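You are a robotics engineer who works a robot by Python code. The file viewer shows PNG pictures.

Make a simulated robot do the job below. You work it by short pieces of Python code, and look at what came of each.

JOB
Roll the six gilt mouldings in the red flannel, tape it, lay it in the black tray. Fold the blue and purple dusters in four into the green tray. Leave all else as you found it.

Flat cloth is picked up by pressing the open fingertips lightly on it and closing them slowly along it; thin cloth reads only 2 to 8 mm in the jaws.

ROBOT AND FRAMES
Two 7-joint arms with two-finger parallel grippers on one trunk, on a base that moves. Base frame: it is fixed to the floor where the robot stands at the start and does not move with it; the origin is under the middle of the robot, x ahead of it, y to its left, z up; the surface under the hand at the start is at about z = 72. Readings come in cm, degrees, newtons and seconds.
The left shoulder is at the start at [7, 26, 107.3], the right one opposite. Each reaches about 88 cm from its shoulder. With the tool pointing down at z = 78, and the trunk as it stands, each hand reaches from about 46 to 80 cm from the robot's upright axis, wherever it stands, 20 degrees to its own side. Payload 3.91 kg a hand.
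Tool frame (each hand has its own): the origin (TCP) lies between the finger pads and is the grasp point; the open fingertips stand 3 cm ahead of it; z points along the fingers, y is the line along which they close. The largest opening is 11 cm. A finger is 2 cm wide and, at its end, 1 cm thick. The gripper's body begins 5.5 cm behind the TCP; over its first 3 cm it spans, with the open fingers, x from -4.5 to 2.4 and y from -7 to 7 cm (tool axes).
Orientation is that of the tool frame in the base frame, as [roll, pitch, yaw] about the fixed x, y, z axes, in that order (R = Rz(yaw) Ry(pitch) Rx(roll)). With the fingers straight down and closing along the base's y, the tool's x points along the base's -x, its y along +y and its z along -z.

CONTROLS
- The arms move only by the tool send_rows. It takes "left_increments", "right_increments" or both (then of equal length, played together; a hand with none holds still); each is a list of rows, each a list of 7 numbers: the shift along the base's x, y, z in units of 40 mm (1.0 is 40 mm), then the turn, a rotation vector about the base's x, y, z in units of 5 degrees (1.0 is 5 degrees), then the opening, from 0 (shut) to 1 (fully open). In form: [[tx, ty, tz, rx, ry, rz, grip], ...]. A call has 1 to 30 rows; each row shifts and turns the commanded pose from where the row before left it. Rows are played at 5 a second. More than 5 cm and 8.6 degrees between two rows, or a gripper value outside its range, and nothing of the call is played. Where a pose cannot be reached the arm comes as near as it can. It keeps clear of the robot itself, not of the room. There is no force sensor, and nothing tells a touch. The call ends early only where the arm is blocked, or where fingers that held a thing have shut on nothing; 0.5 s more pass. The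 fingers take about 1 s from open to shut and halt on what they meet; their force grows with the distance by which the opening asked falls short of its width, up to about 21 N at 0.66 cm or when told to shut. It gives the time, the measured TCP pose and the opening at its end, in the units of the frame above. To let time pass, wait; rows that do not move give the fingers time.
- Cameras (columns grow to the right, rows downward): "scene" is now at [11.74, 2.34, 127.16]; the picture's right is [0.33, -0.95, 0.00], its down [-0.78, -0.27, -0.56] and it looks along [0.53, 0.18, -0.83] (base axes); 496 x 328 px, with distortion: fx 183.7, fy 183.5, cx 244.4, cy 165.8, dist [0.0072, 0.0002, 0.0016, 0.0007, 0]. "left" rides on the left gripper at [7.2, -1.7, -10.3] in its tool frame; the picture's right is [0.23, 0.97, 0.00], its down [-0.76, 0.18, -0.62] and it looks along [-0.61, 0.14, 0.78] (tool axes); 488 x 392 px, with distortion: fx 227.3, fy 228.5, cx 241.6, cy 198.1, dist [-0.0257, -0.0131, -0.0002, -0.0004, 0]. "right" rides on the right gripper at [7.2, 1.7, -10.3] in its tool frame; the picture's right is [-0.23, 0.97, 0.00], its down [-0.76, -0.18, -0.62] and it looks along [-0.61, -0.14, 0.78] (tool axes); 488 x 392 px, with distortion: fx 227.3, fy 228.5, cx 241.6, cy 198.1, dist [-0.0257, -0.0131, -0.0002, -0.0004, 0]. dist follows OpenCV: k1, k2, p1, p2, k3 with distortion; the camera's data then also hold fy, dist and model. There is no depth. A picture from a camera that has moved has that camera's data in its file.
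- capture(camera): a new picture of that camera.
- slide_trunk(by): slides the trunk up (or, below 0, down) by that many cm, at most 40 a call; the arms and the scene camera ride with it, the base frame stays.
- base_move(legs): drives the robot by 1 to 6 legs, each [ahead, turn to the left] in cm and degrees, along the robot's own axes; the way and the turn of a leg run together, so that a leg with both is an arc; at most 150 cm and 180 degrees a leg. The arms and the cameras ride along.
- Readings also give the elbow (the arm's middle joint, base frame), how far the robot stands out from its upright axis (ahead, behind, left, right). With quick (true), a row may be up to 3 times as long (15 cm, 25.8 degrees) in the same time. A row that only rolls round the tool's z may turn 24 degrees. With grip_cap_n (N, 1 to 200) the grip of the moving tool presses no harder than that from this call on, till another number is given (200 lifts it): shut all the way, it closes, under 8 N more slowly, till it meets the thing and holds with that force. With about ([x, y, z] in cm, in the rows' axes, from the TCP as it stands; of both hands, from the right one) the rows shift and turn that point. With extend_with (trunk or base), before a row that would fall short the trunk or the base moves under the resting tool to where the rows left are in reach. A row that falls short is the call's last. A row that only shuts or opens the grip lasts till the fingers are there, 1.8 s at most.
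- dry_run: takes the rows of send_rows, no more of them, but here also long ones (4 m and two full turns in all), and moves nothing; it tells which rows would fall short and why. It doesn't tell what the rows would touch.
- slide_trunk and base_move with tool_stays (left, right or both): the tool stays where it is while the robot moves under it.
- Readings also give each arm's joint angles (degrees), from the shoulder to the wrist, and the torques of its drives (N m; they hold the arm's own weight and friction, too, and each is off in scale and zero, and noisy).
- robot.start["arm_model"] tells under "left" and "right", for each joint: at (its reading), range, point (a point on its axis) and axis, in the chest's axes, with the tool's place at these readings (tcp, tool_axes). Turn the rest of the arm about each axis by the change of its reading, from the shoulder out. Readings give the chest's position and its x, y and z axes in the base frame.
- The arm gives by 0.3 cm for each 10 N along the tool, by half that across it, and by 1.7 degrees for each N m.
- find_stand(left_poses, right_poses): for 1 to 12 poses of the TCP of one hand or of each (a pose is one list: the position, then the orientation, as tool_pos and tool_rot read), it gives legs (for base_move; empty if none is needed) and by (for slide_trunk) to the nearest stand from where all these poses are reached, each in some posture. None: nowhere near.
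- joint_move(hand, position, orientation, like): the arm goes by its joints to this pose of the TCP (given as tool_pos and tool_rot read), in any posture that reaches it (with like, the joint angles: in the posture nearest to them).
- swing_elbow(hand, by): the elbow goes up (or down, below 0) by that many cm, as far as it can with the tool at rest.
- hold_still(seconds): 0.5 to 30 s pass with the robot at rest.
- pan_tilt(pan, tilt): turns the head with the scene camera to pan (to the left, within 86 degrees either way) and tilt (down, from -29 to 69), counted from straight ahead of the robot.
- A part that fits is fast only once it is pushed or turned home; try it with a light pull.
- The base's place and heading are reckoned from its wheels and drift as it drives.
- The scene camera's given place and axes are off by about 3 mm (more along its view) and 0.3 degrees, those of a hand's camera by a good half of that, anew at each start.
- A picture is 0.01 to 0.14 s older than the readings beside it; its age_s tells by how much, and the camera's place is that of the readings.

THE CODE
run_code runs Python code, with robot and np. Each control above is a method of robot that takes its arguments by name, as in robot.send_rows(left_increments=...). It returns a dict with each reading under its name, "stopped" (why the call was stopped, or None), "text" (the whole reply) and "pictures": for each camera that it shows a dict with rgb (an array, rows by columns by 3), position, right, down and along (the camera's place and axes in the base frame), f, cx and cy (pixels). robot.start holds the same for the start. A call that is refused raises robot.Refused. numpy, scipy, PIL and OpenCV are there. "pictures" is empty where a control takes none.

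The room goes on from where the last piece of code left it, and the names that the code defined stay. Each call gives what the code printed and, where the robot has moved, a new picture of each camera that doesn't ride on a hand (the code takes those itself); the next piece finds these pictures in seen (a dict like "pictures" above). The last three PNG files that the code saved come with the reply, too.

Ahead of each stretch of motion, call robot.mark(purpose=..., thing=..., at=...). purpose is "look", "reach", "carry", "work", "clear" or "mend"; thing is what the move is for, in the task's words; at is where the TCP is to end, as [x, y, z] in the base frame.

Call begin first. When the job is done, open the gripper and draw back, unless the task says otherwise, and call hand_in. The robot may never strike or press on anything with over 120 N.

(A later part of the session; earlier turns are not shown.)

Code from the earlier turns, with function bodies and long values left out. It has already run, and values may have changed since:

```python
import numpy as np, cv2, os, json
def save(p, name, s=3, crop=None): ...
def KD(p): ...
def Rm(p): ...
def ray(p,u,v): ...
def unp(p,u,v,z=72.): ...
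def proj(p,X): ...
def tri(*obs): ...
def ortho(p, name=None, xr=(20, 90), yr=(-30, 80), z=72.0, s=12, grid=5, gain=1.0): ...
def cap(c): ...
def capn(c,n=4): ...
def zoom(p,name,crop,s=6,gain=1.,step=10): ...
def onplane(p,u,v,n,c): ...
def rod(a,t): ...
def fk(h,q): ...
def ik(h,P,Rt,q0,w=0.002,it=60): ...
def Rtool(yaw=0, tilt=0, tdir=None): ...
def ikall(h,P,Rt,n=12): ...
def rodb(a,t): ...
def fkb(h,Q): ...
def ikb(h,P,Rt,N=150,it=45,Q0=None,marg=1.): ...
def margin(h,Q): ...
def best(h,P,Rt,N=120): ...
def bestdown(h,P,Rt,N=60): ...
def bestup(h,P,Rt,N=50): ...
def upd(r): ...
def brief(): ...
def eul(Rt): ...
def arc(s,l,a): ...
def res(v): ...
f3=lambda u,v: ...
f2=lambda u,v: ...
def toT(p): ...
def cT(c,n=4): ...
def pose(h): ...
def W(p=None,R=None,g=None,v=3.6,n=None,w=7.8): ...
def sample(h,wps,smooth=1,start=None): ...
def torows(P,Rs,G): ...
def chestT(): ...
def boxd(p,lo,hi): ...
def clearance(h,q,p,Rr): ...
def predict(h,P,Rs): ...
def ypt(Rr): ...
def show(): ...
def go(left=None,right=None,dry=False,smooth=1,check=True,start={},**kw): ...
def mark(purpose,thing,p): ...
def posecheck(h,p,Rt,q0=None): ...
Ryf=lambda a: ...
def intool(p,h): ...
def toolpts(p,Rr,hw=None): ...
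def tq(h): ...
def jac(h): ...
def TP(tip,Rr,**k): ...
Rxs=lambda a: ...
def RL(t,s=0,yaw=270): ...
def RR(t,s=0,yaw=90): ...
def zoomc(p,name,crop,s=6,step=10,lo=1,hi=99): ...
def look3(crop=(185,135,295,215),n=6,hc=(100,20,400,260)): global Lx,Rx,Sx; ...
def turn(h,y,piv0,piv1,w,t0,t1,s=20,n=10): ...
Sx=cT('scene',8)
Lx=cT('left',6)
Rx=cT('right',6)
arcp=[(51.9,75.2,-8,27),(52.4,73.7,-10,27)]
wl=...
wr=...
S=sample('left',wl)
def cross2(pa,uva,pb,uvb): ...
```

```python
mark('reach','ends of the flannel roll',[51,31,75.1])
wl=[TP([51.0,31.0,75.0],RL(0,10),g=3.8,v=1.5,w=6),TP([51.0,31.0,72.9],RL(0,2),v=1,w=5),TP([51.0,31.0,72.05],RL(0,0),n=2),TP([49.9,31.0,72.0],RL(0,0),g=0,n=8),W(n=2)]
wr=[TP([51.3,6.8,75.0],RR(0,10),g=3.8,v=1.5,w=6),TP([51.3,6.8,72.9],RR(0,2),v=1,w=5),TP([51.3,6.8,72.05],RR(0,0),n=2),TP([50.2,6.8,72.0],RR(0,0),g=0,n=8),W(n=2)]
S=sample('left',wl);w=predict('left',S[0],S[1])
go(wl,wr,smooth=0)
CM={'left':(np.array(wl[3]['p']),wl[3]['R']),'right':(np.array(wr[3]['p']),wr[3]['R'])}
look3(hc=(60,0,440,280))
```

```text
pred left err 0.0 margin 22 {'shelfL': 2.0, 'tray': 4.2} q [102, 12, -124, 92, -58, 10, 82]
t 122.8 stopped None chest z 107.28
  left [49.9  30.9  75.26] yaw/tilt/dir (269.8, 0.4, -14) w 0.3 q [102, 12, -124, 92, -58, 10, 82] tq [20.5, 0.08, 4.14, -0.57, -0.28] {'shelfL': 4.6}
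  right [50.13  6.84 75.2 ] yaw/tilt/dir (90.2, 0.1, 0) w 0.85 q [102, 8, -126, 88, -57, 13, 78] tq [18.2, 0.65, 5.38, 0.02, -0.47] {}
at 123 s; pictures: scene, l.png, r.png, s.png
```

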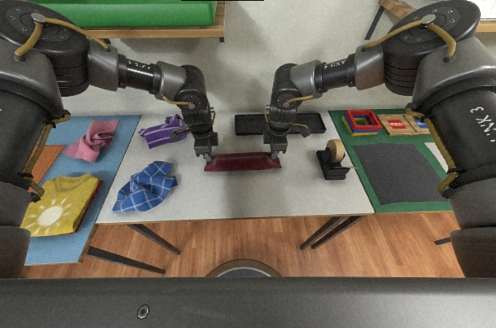

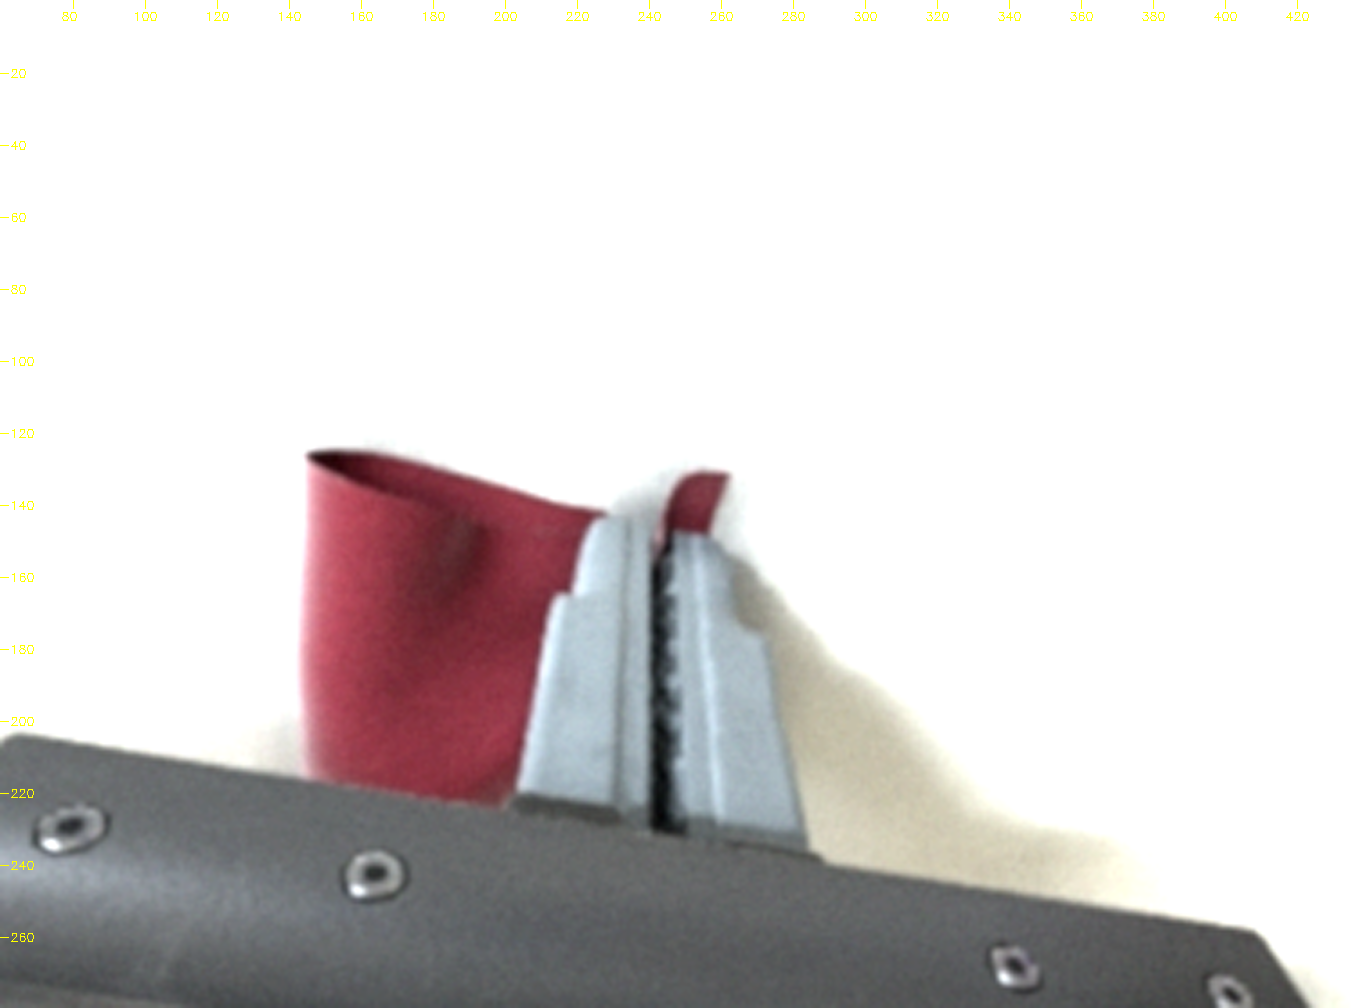

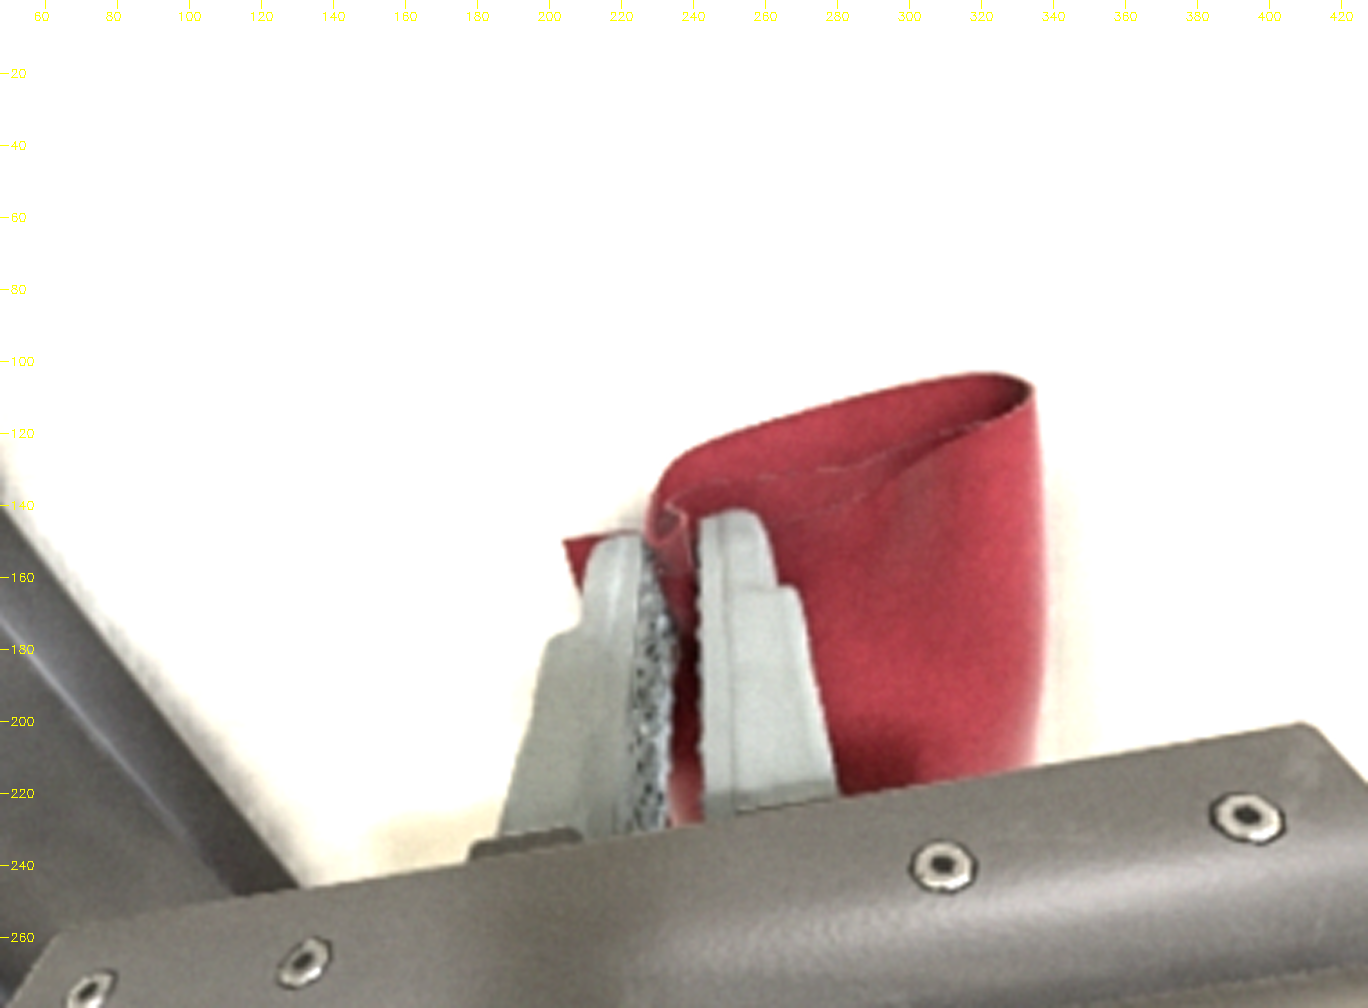

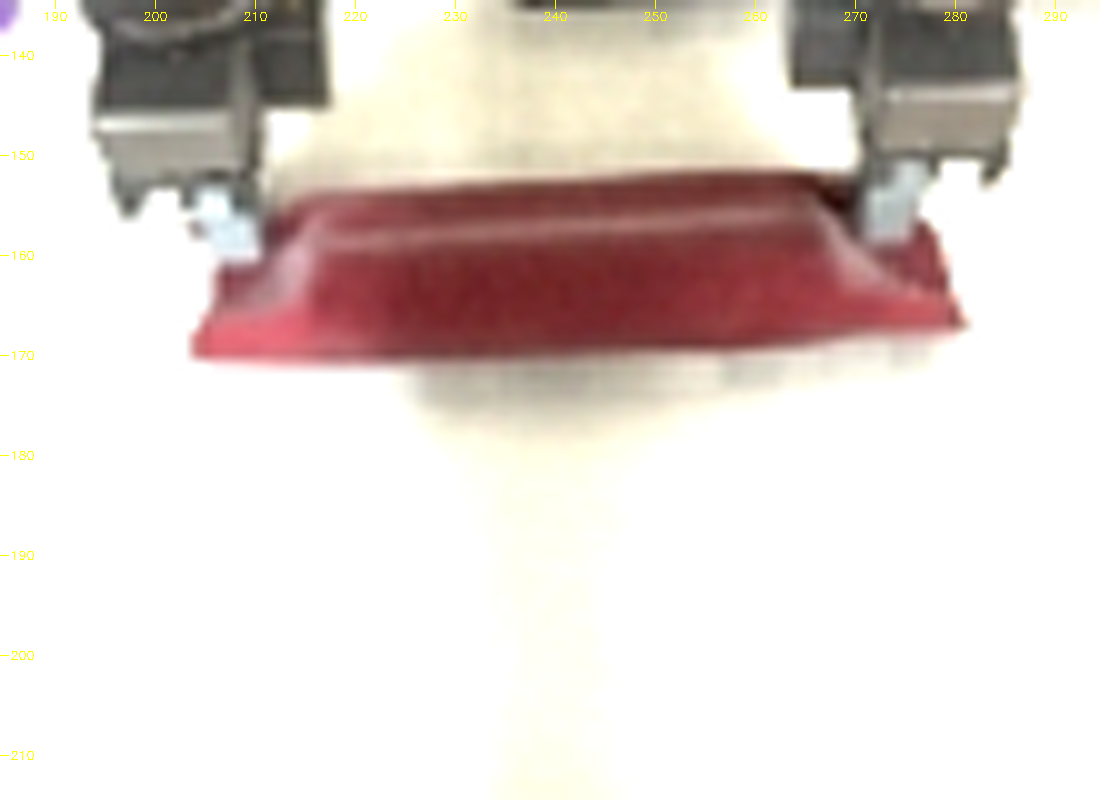

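```python
mark('work','turn the flannel roll seam up',[46,31.5,81])
wl=[TP([49.7,30.9,73.5],RL(3,3),v=.8),TP([48.9,30.7,75.2],RL(8,8),v=.8)]
wr=[TP([50.0,6.9,73.5],RR(3,3),v=.8),TP([49.2,7.1,75.2],RR(8,8),v=.8)]
go(wl,wr,start=CM)
look3(hc=(60,0,440,280))
```

```text
t 124.4 stopped None chest z 107.29
  left [48.42 31.09 78.13] yaw/tilt/dir (269.0, 11.3, -45) w 0.26 q [105, 20, -122, 106, -52, -1, 86] tq [22.83, -0.62, 6.61, -1.56, 0.17] {}
  right [48.71  6.72 78.15] yaw/tilt/dir (90.6, 11.2, 45) w 0.81 q [105, 17, -122, 102, -52, 2, 81] tq [19.23, -0.24, 7.96, -0.69, 0.32] {}
at 124 s; pictures: scene, l.png, r.png, s.png
```

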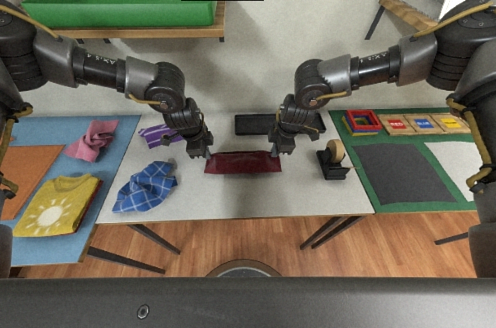

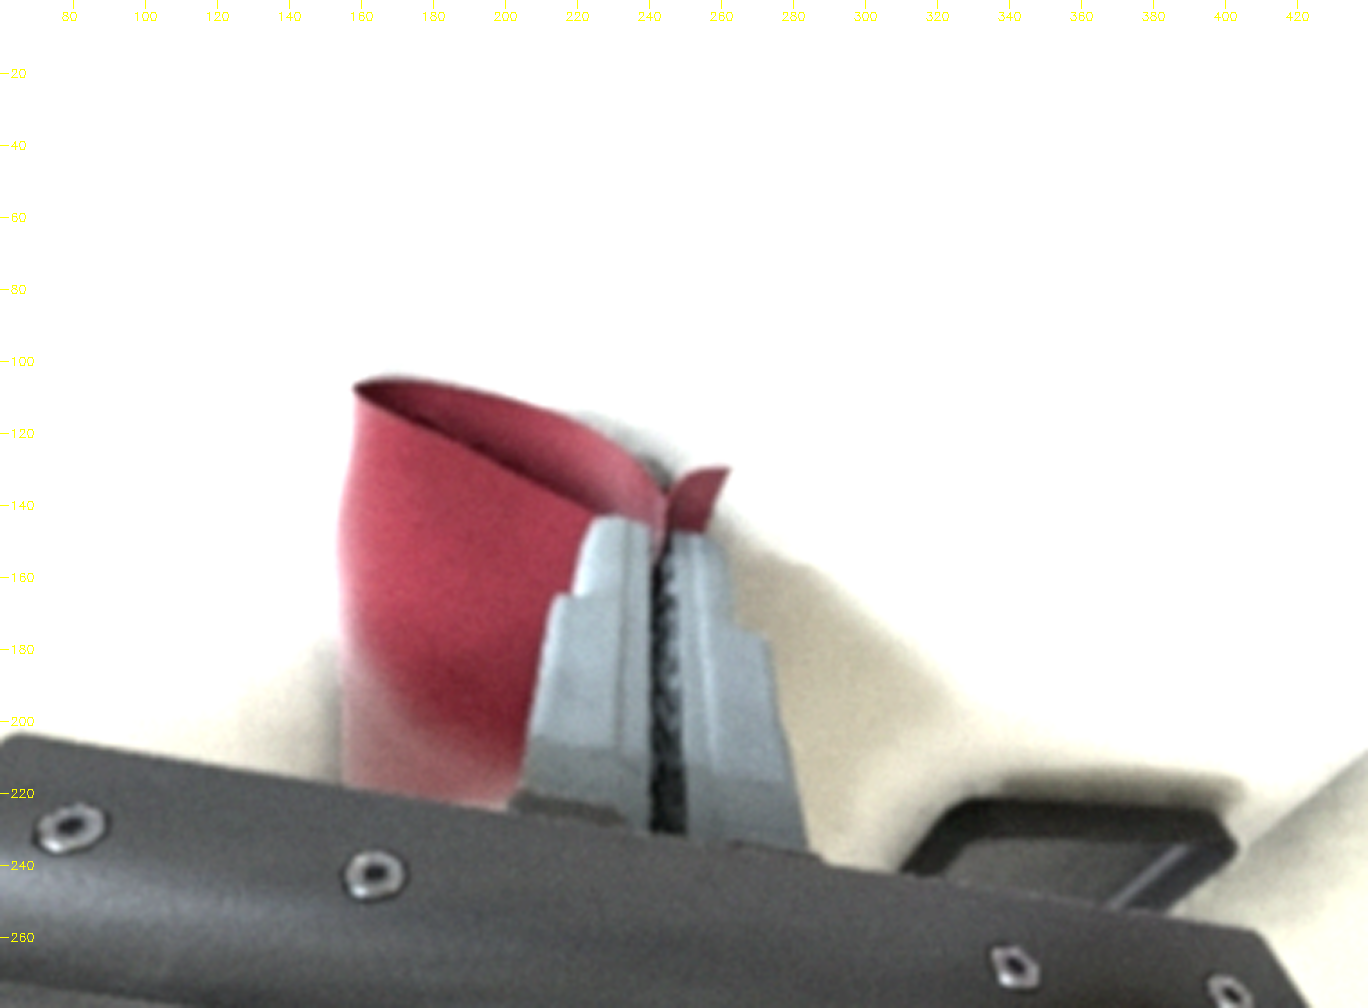

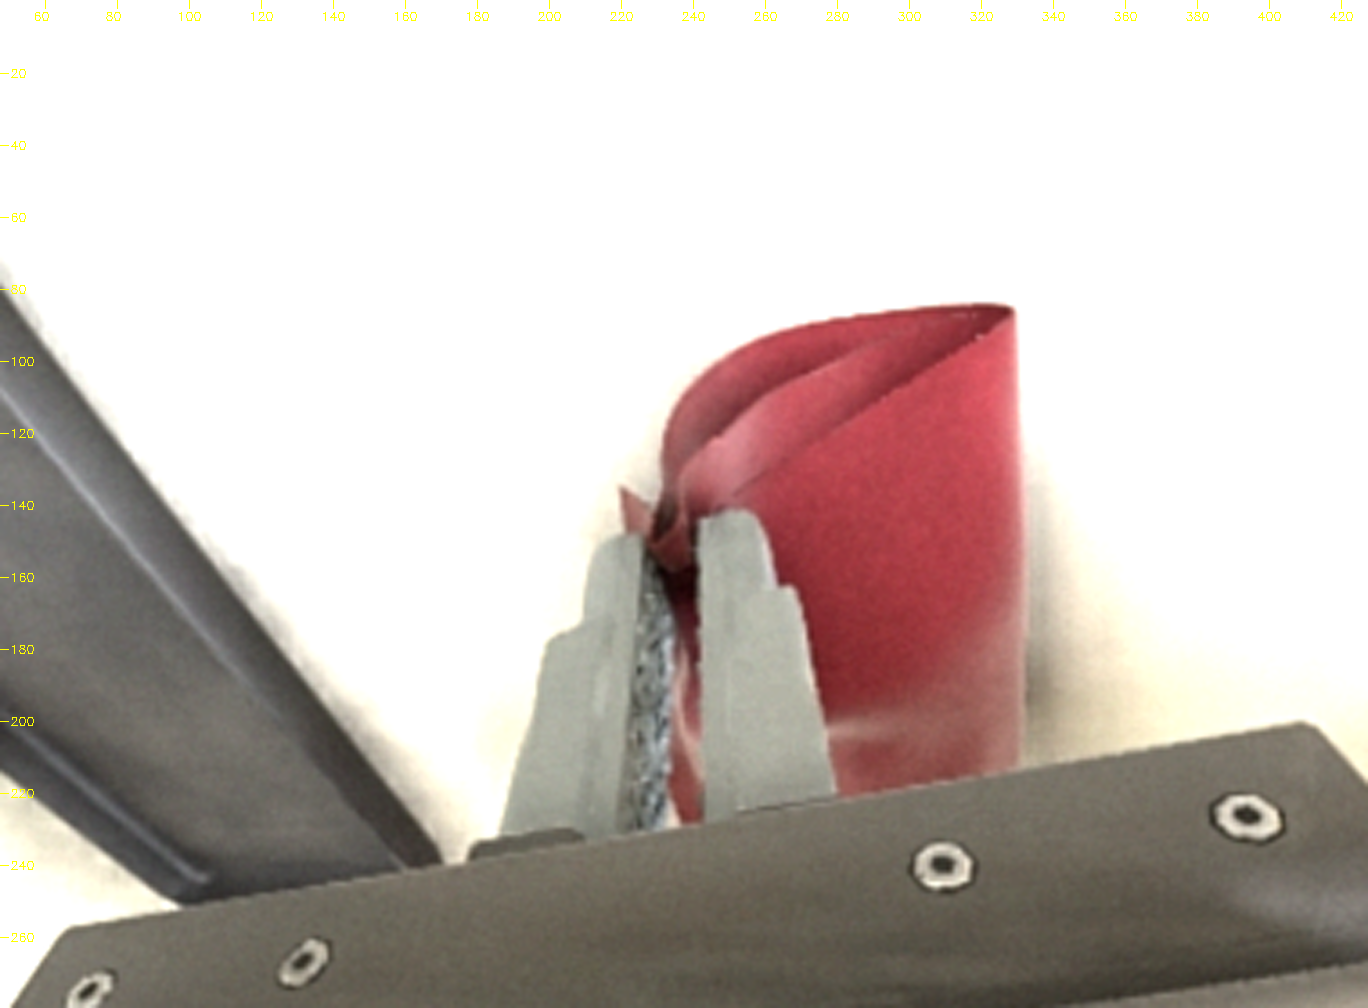

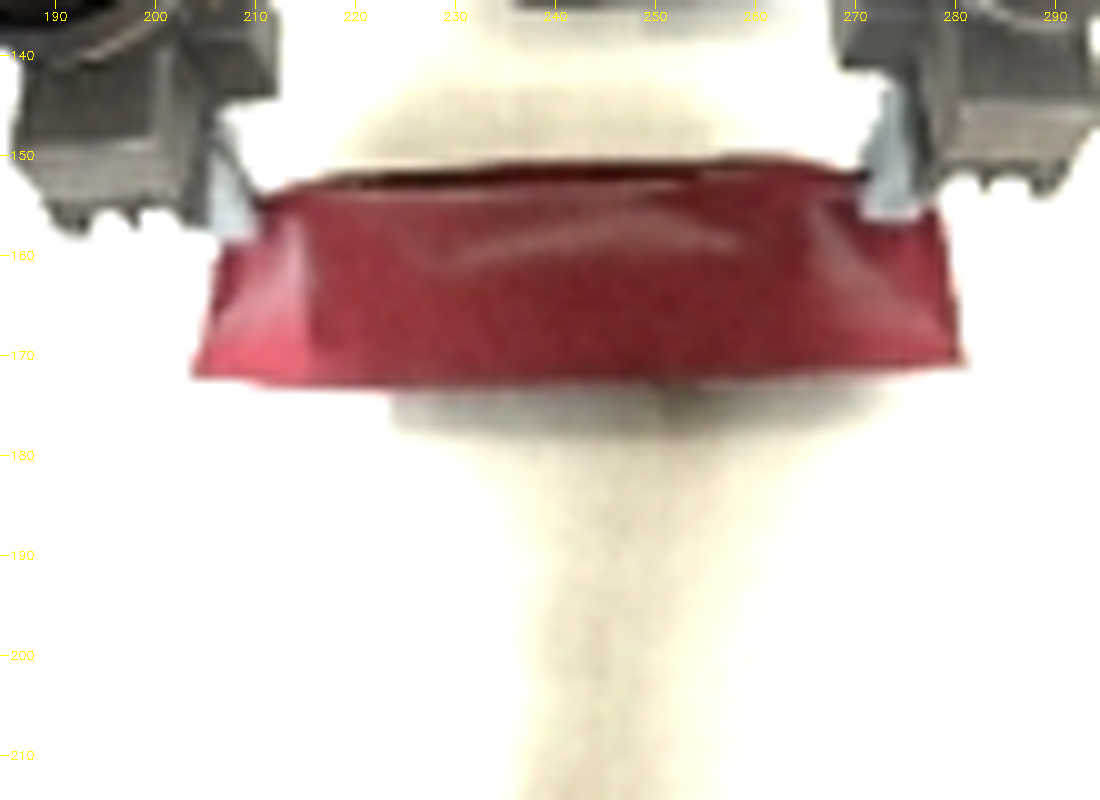

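```python
wl=[TP([48.0,30.6,76.8],RL(13,12),v=.7),TP([47.2,30.5,78.4],RL(18,15),v=.7)]
wr=[TP([48.2,7.2,76.8],RR(13,12),v=.7),TP([47.3,7.3,78.4],RR(18,15),v=.7)]
S=sample('left',wl);w=predict('left',S[0],S[1])
go(wl,wr)
look3(hc=(60,0,440,280))
```

```text
pred left err 0.0 margin 23 {'shelfL': 5.3, 'tray': 7.5} q [108, 27, -120, 120, -48, -15, 88]
t 126.1 stopped None chest z 107.29
  left [46.33 31.26 81.14] yaw/tilt/dir (268.0, 23.3, -41) w 0.26 q [107, 27, -120, 120, -49, -15, 88] tq [21.68, -0.77, 7.08, -0.68, 0.44] {}
  right [46.47  6.47 81.14] yaw/tilt/dir (92.5, 23.4, 41) w 0.81 q [107, 25, -119, 117, -47, -13, 83] tq [17.55, -0.83, 8.12, -0.26, 0.59] {}
at 126 s; pictures: scene, l.png, r.png, s.png
```

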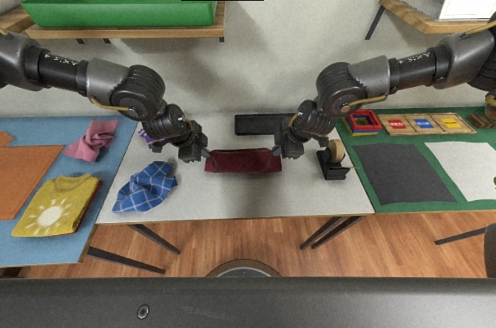

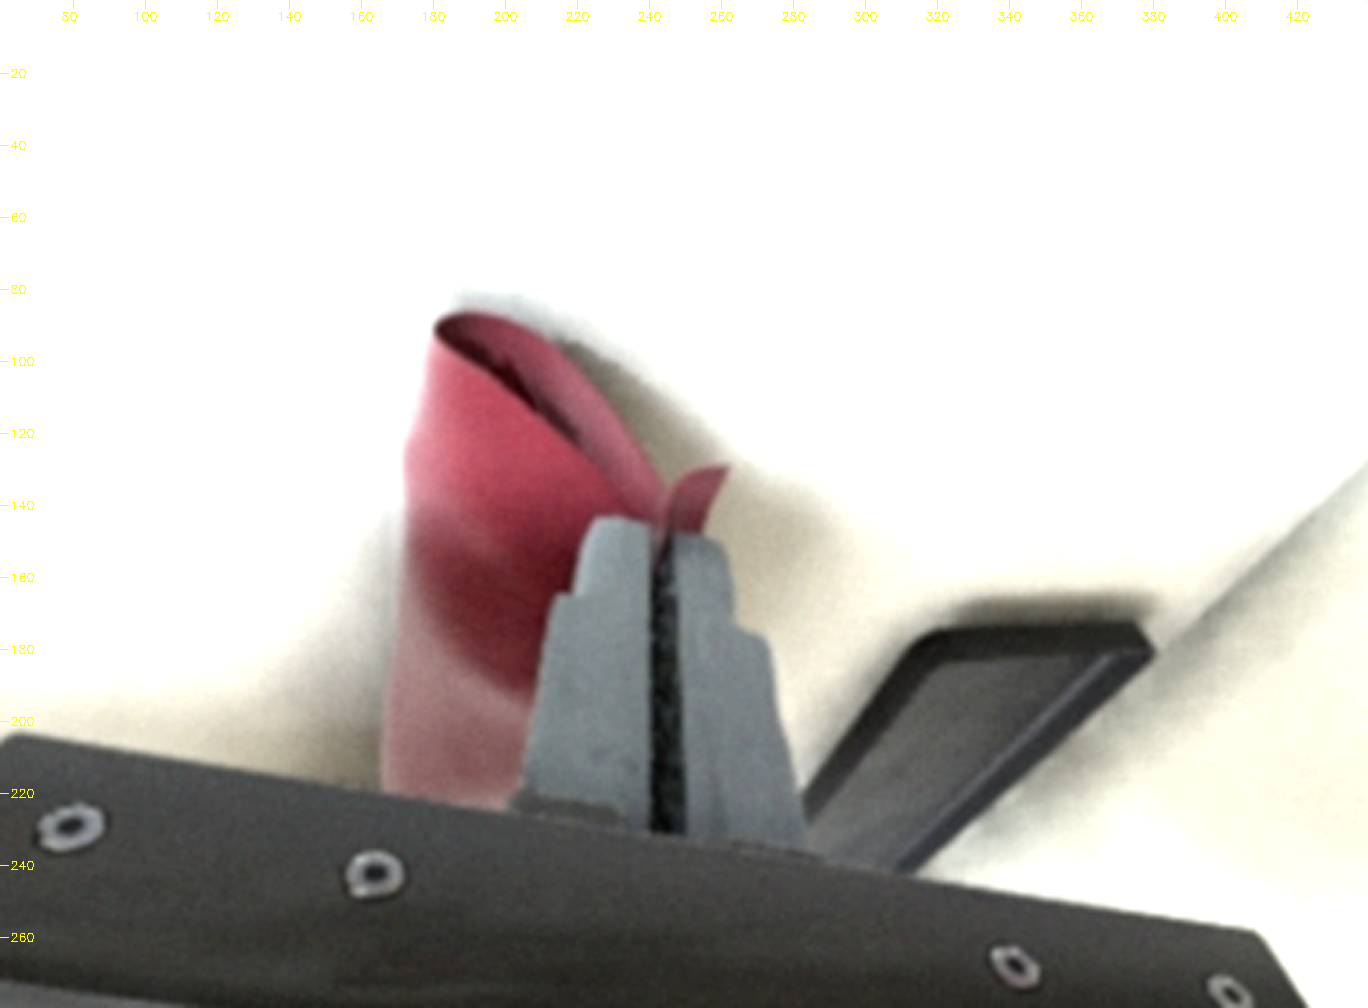

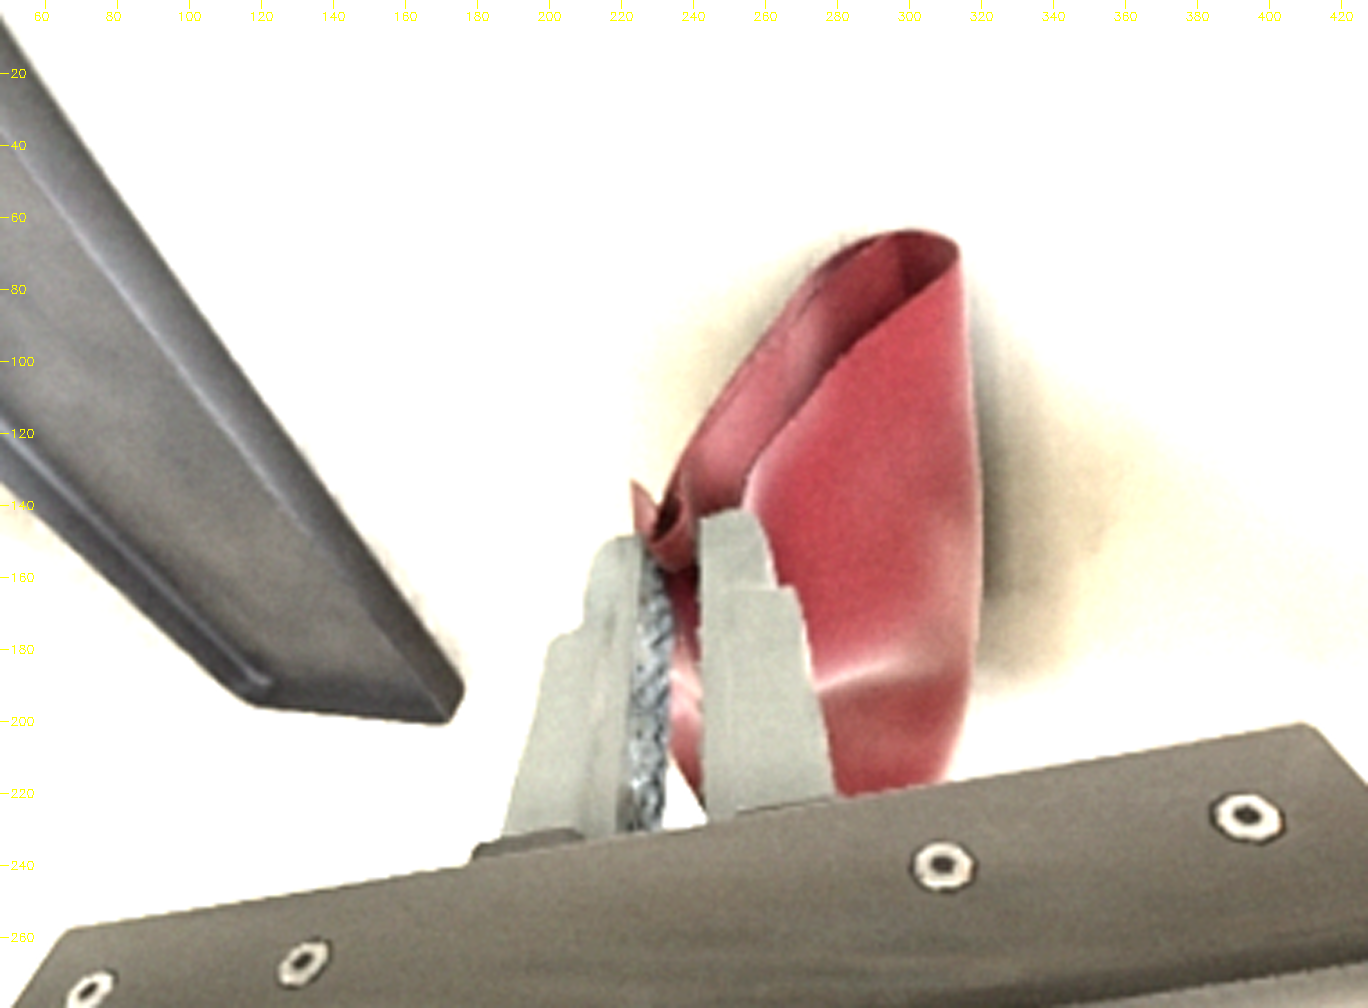

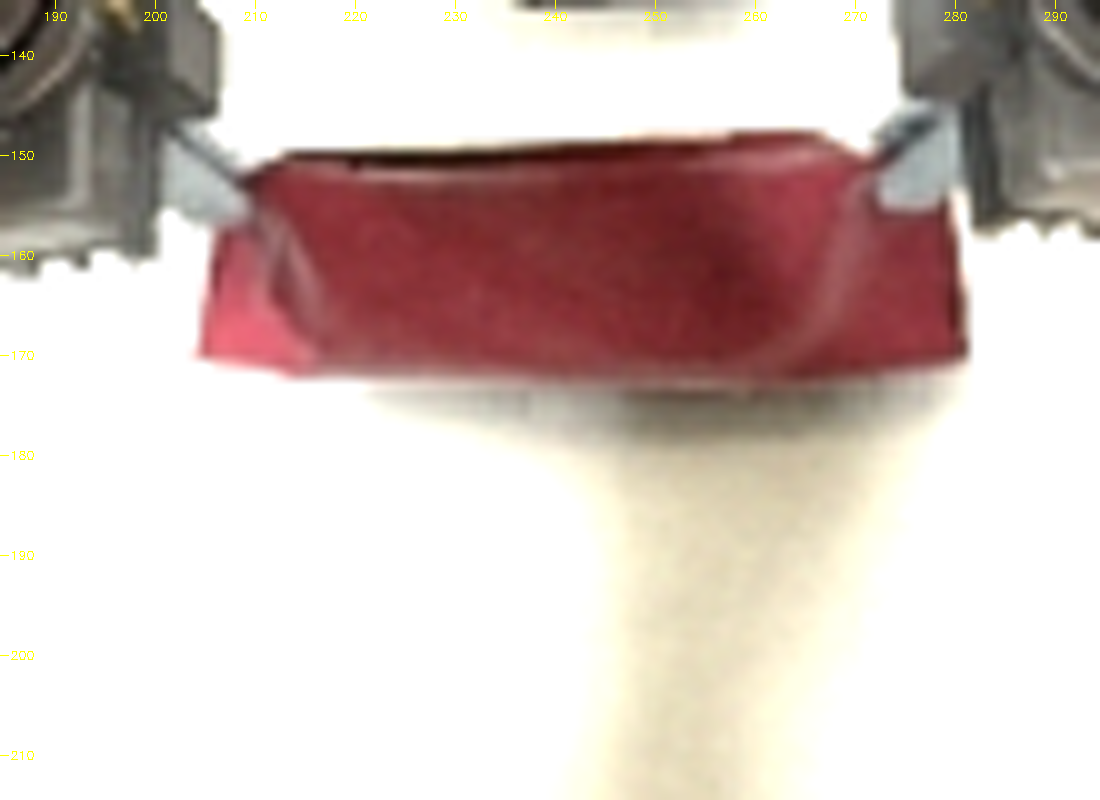

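```python
c0,Rc0=chestT();print(c0)
def reach(h,tip,Rr,zc,N=70,show_=True):
    c=np.array([c0[0],c0[1],zc]);P=np.array(tip,float)-3*Rr[:,2]
    Q=ikb(h,Rc0.T@(P-c),Rc0.T@Rr,N,it=35)
    if len(Q)==0:return None
    mg=margin(h,Q);o=np.argsort(-mg);out=[]
    up=[i for i in o if Q[i,2]<-60 and Q[i,1]<80];dn=[i for i in o if abs(Q[i,2])<=60 and Q[i,1]<80]
    return [(nm,int(mg[l[0]]),Q[l[0]].round().astype(int).tolist()) for nm,l in(('up',up),('dn',dn)) if l]
for zc in (107,117,125):
    print(zc,'grab',reach('right',[37.2,-13.15,82.9],RR(40,0),zc))
    for x in (42,47):
        print(zc,'lay',x,reach('right',[x,18,77],RR(60,0),zc))
```

```text
[ -4.78  19.89 107.29]
107 grab None
107 lay 42 [('up', 1, [57, 11, -96, 125, -11, -113, 15])]
107 lay 47 [('up', 10, [63, 12, -100, 119, 2, -105, 7]), ('dn', 5, [34, 2, -54, 116, -69, -109, 28])]
117 grab [('up', 1, [103, 52, -146, 143, -27, -66, 55]), ('dn', 1, [4, -22, 28, 143, 9, -102, -135])]
117 lay 42 [('up', 9, [72, -1, -138, 112, 31, -105, 18]), ('dn', 12, [-2, -11, -56, 109, 71, -36, -123])]
117 lay 47 [('up', 18, [64, 8, -114, 107, -7, -96, 30]), ('dn', 13, [7, -9, -57, 102, 70, -42, -115])]
125 grab [('up', 11, [74, 59, -135, 132, 17, -65, 4]), ('dn', 11, [13, 60, -47, 132, -28, -65, 4])]
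125 lay 42 [('up', 17, [60, 1, -127, 100, -14, -97, 50]), ('dn', 18, [-1, -4, -59, 95, 62, -32, -100])]
125 lay 47 [('up', 24, [63, 1, -123, 93, -26, -89, 58]), ('dn', 14, [1, -9, -49, 90, 52, -31, -100])]
at 126 s; pictures: none, as the robot has not moved
```

```python
wl=[TP([45.6,30.5,78.9],RL(15,15),v=.7),TP([44.7,30.6,77.6],RL(10,14),v=.7),TP([44.3,30.7,76.0],RL(6,12),v=.6)]
wr=[TP([45.7,7.3,78.9],RR(15,15),v=.7),TP([44.7,7.2,77.6],RR(10,14),v=.7),TP([44.3,7.1,76.0],RR(6,12),v=.6)]
go(wl,wr)
look3(hc=(60,0,440,280))
```

```text
t 128.5 stopped None chest z 107.23
  left [44.05 31.37 78.96] yaw/tilt/dir (269.1, 13.1, -63) w 0.26 q [106, 24, -121, 116, -50, -3, 90] tq [21.48, -1.25, 6.7, -0.87, 0.24] {}
  right [43.95  6.48 78.88] yaw/tilt/dir (90.4, 13.3, 64) w 0.81 q [106, 22, -120, 113, -50, -1, 86] tq [18.66, -0.51, 8.11, 0.17, 0.37] {}
at 129 s; pictures: scene, l.png, r.png, s.png
```

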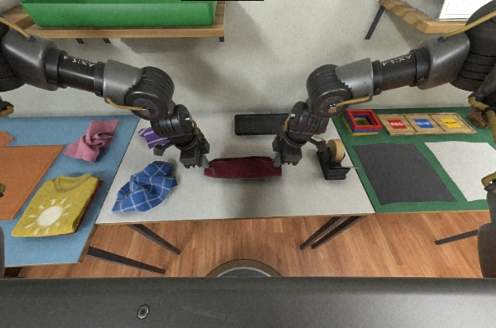

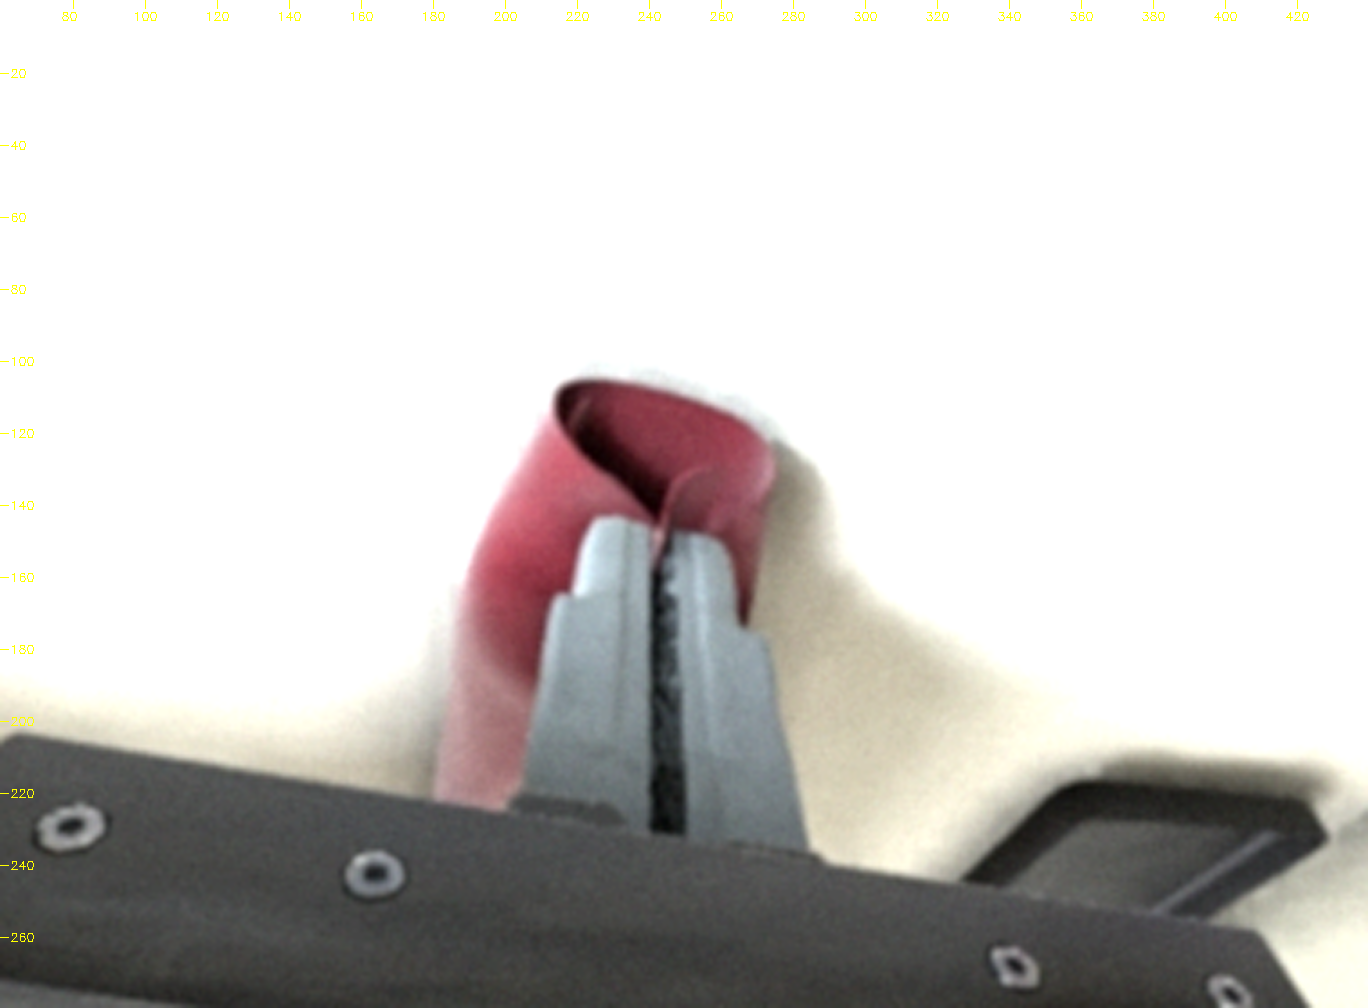

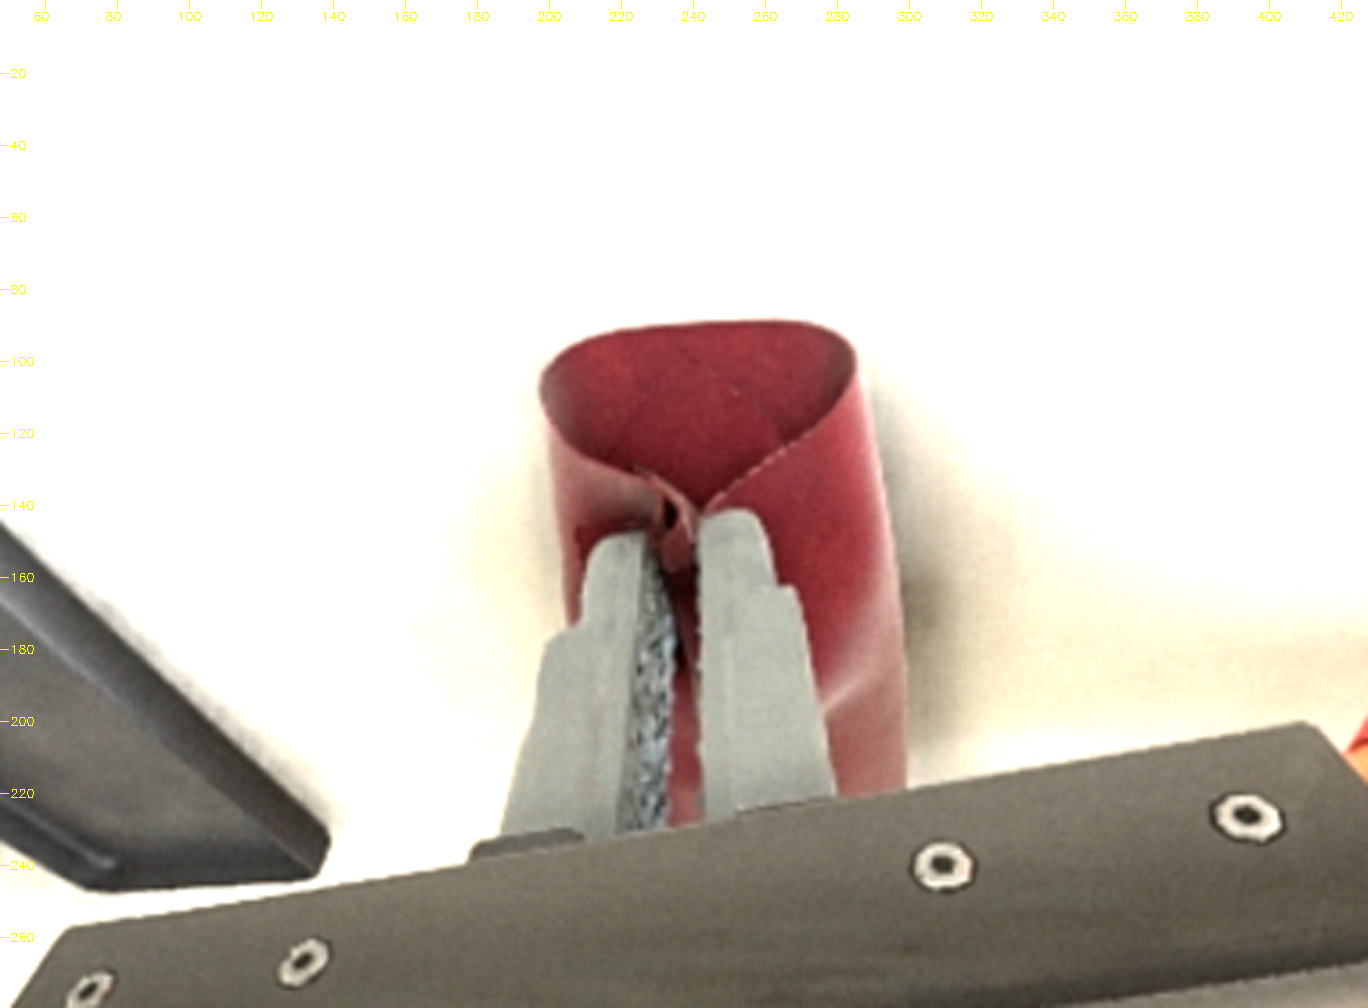

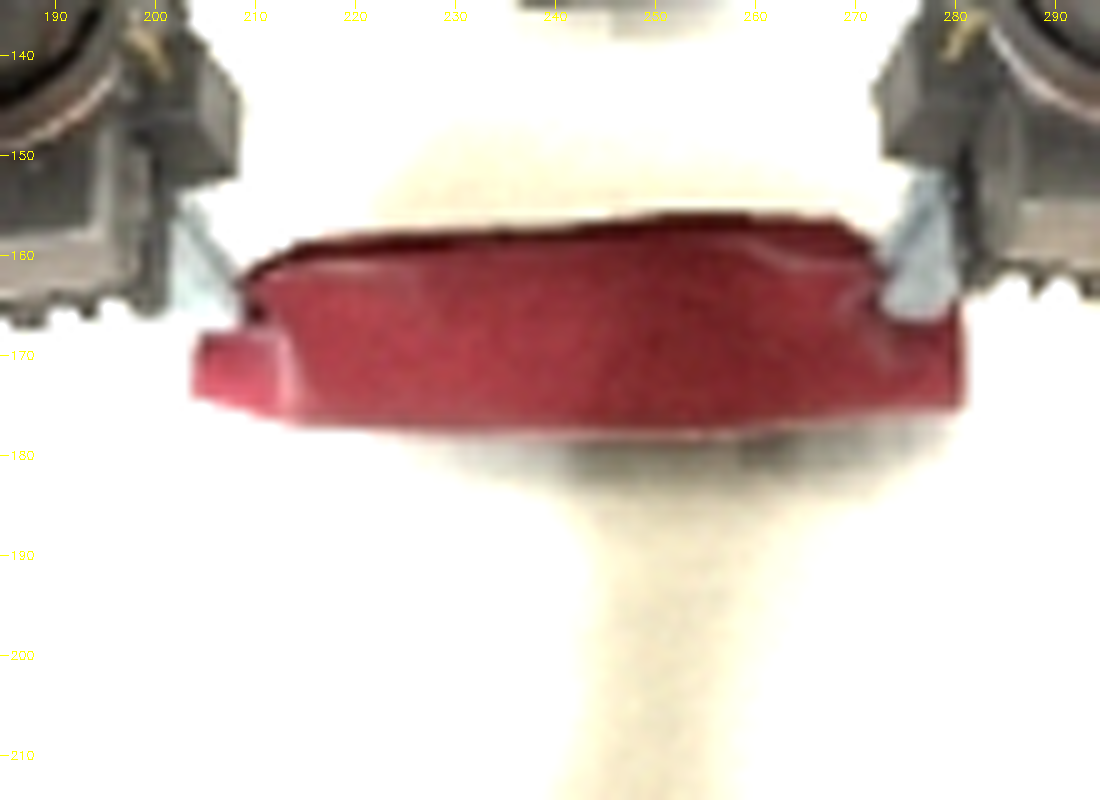

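```python
wl=[TP([43.2,30.8,75.9],RL(3,12),v=.6),TP([42.8,30.9,75.0],RL(0,12),v=.5)]
wr=[TP([43.2,7.0,75.9],RR(3,12),v=.6),TP([42.8,6.9,75.0],RR(0,12),v=.5),W(n=1),TP([42.8,6.9,75.1],RR(0,12),g=2.6,n=3),TP([42.8,4.0,77.5],RR(0,25),v=1.3),TP([42.5,1.5,80.5],RR(5,30),v=1.8)]
go(wl,wr)
look3(hc=(60,0,440,280))
```

```text
t 132.0 stopped None chest z 107.31
  left [42.77 31.54 77.93] yaw/tilt/dir (269.8, 12.1, -89) w 0.26 q [104, 24, -121, 114, -50, 2, 89] tq [22.36, -1.08, 6.51, -0.84, 0.2] {}
  right [42.29  0.02 83.18] yaw/tilt/dir (91.7, 30.2, 82) w 2.63 q [106, 45, -118, 119, -40, 8, 70] tq [16.22, -2.64, 8.95, 0.01, 1.01] {}
at 134 s; pictures: scene, l.png, r.png, s.png
```

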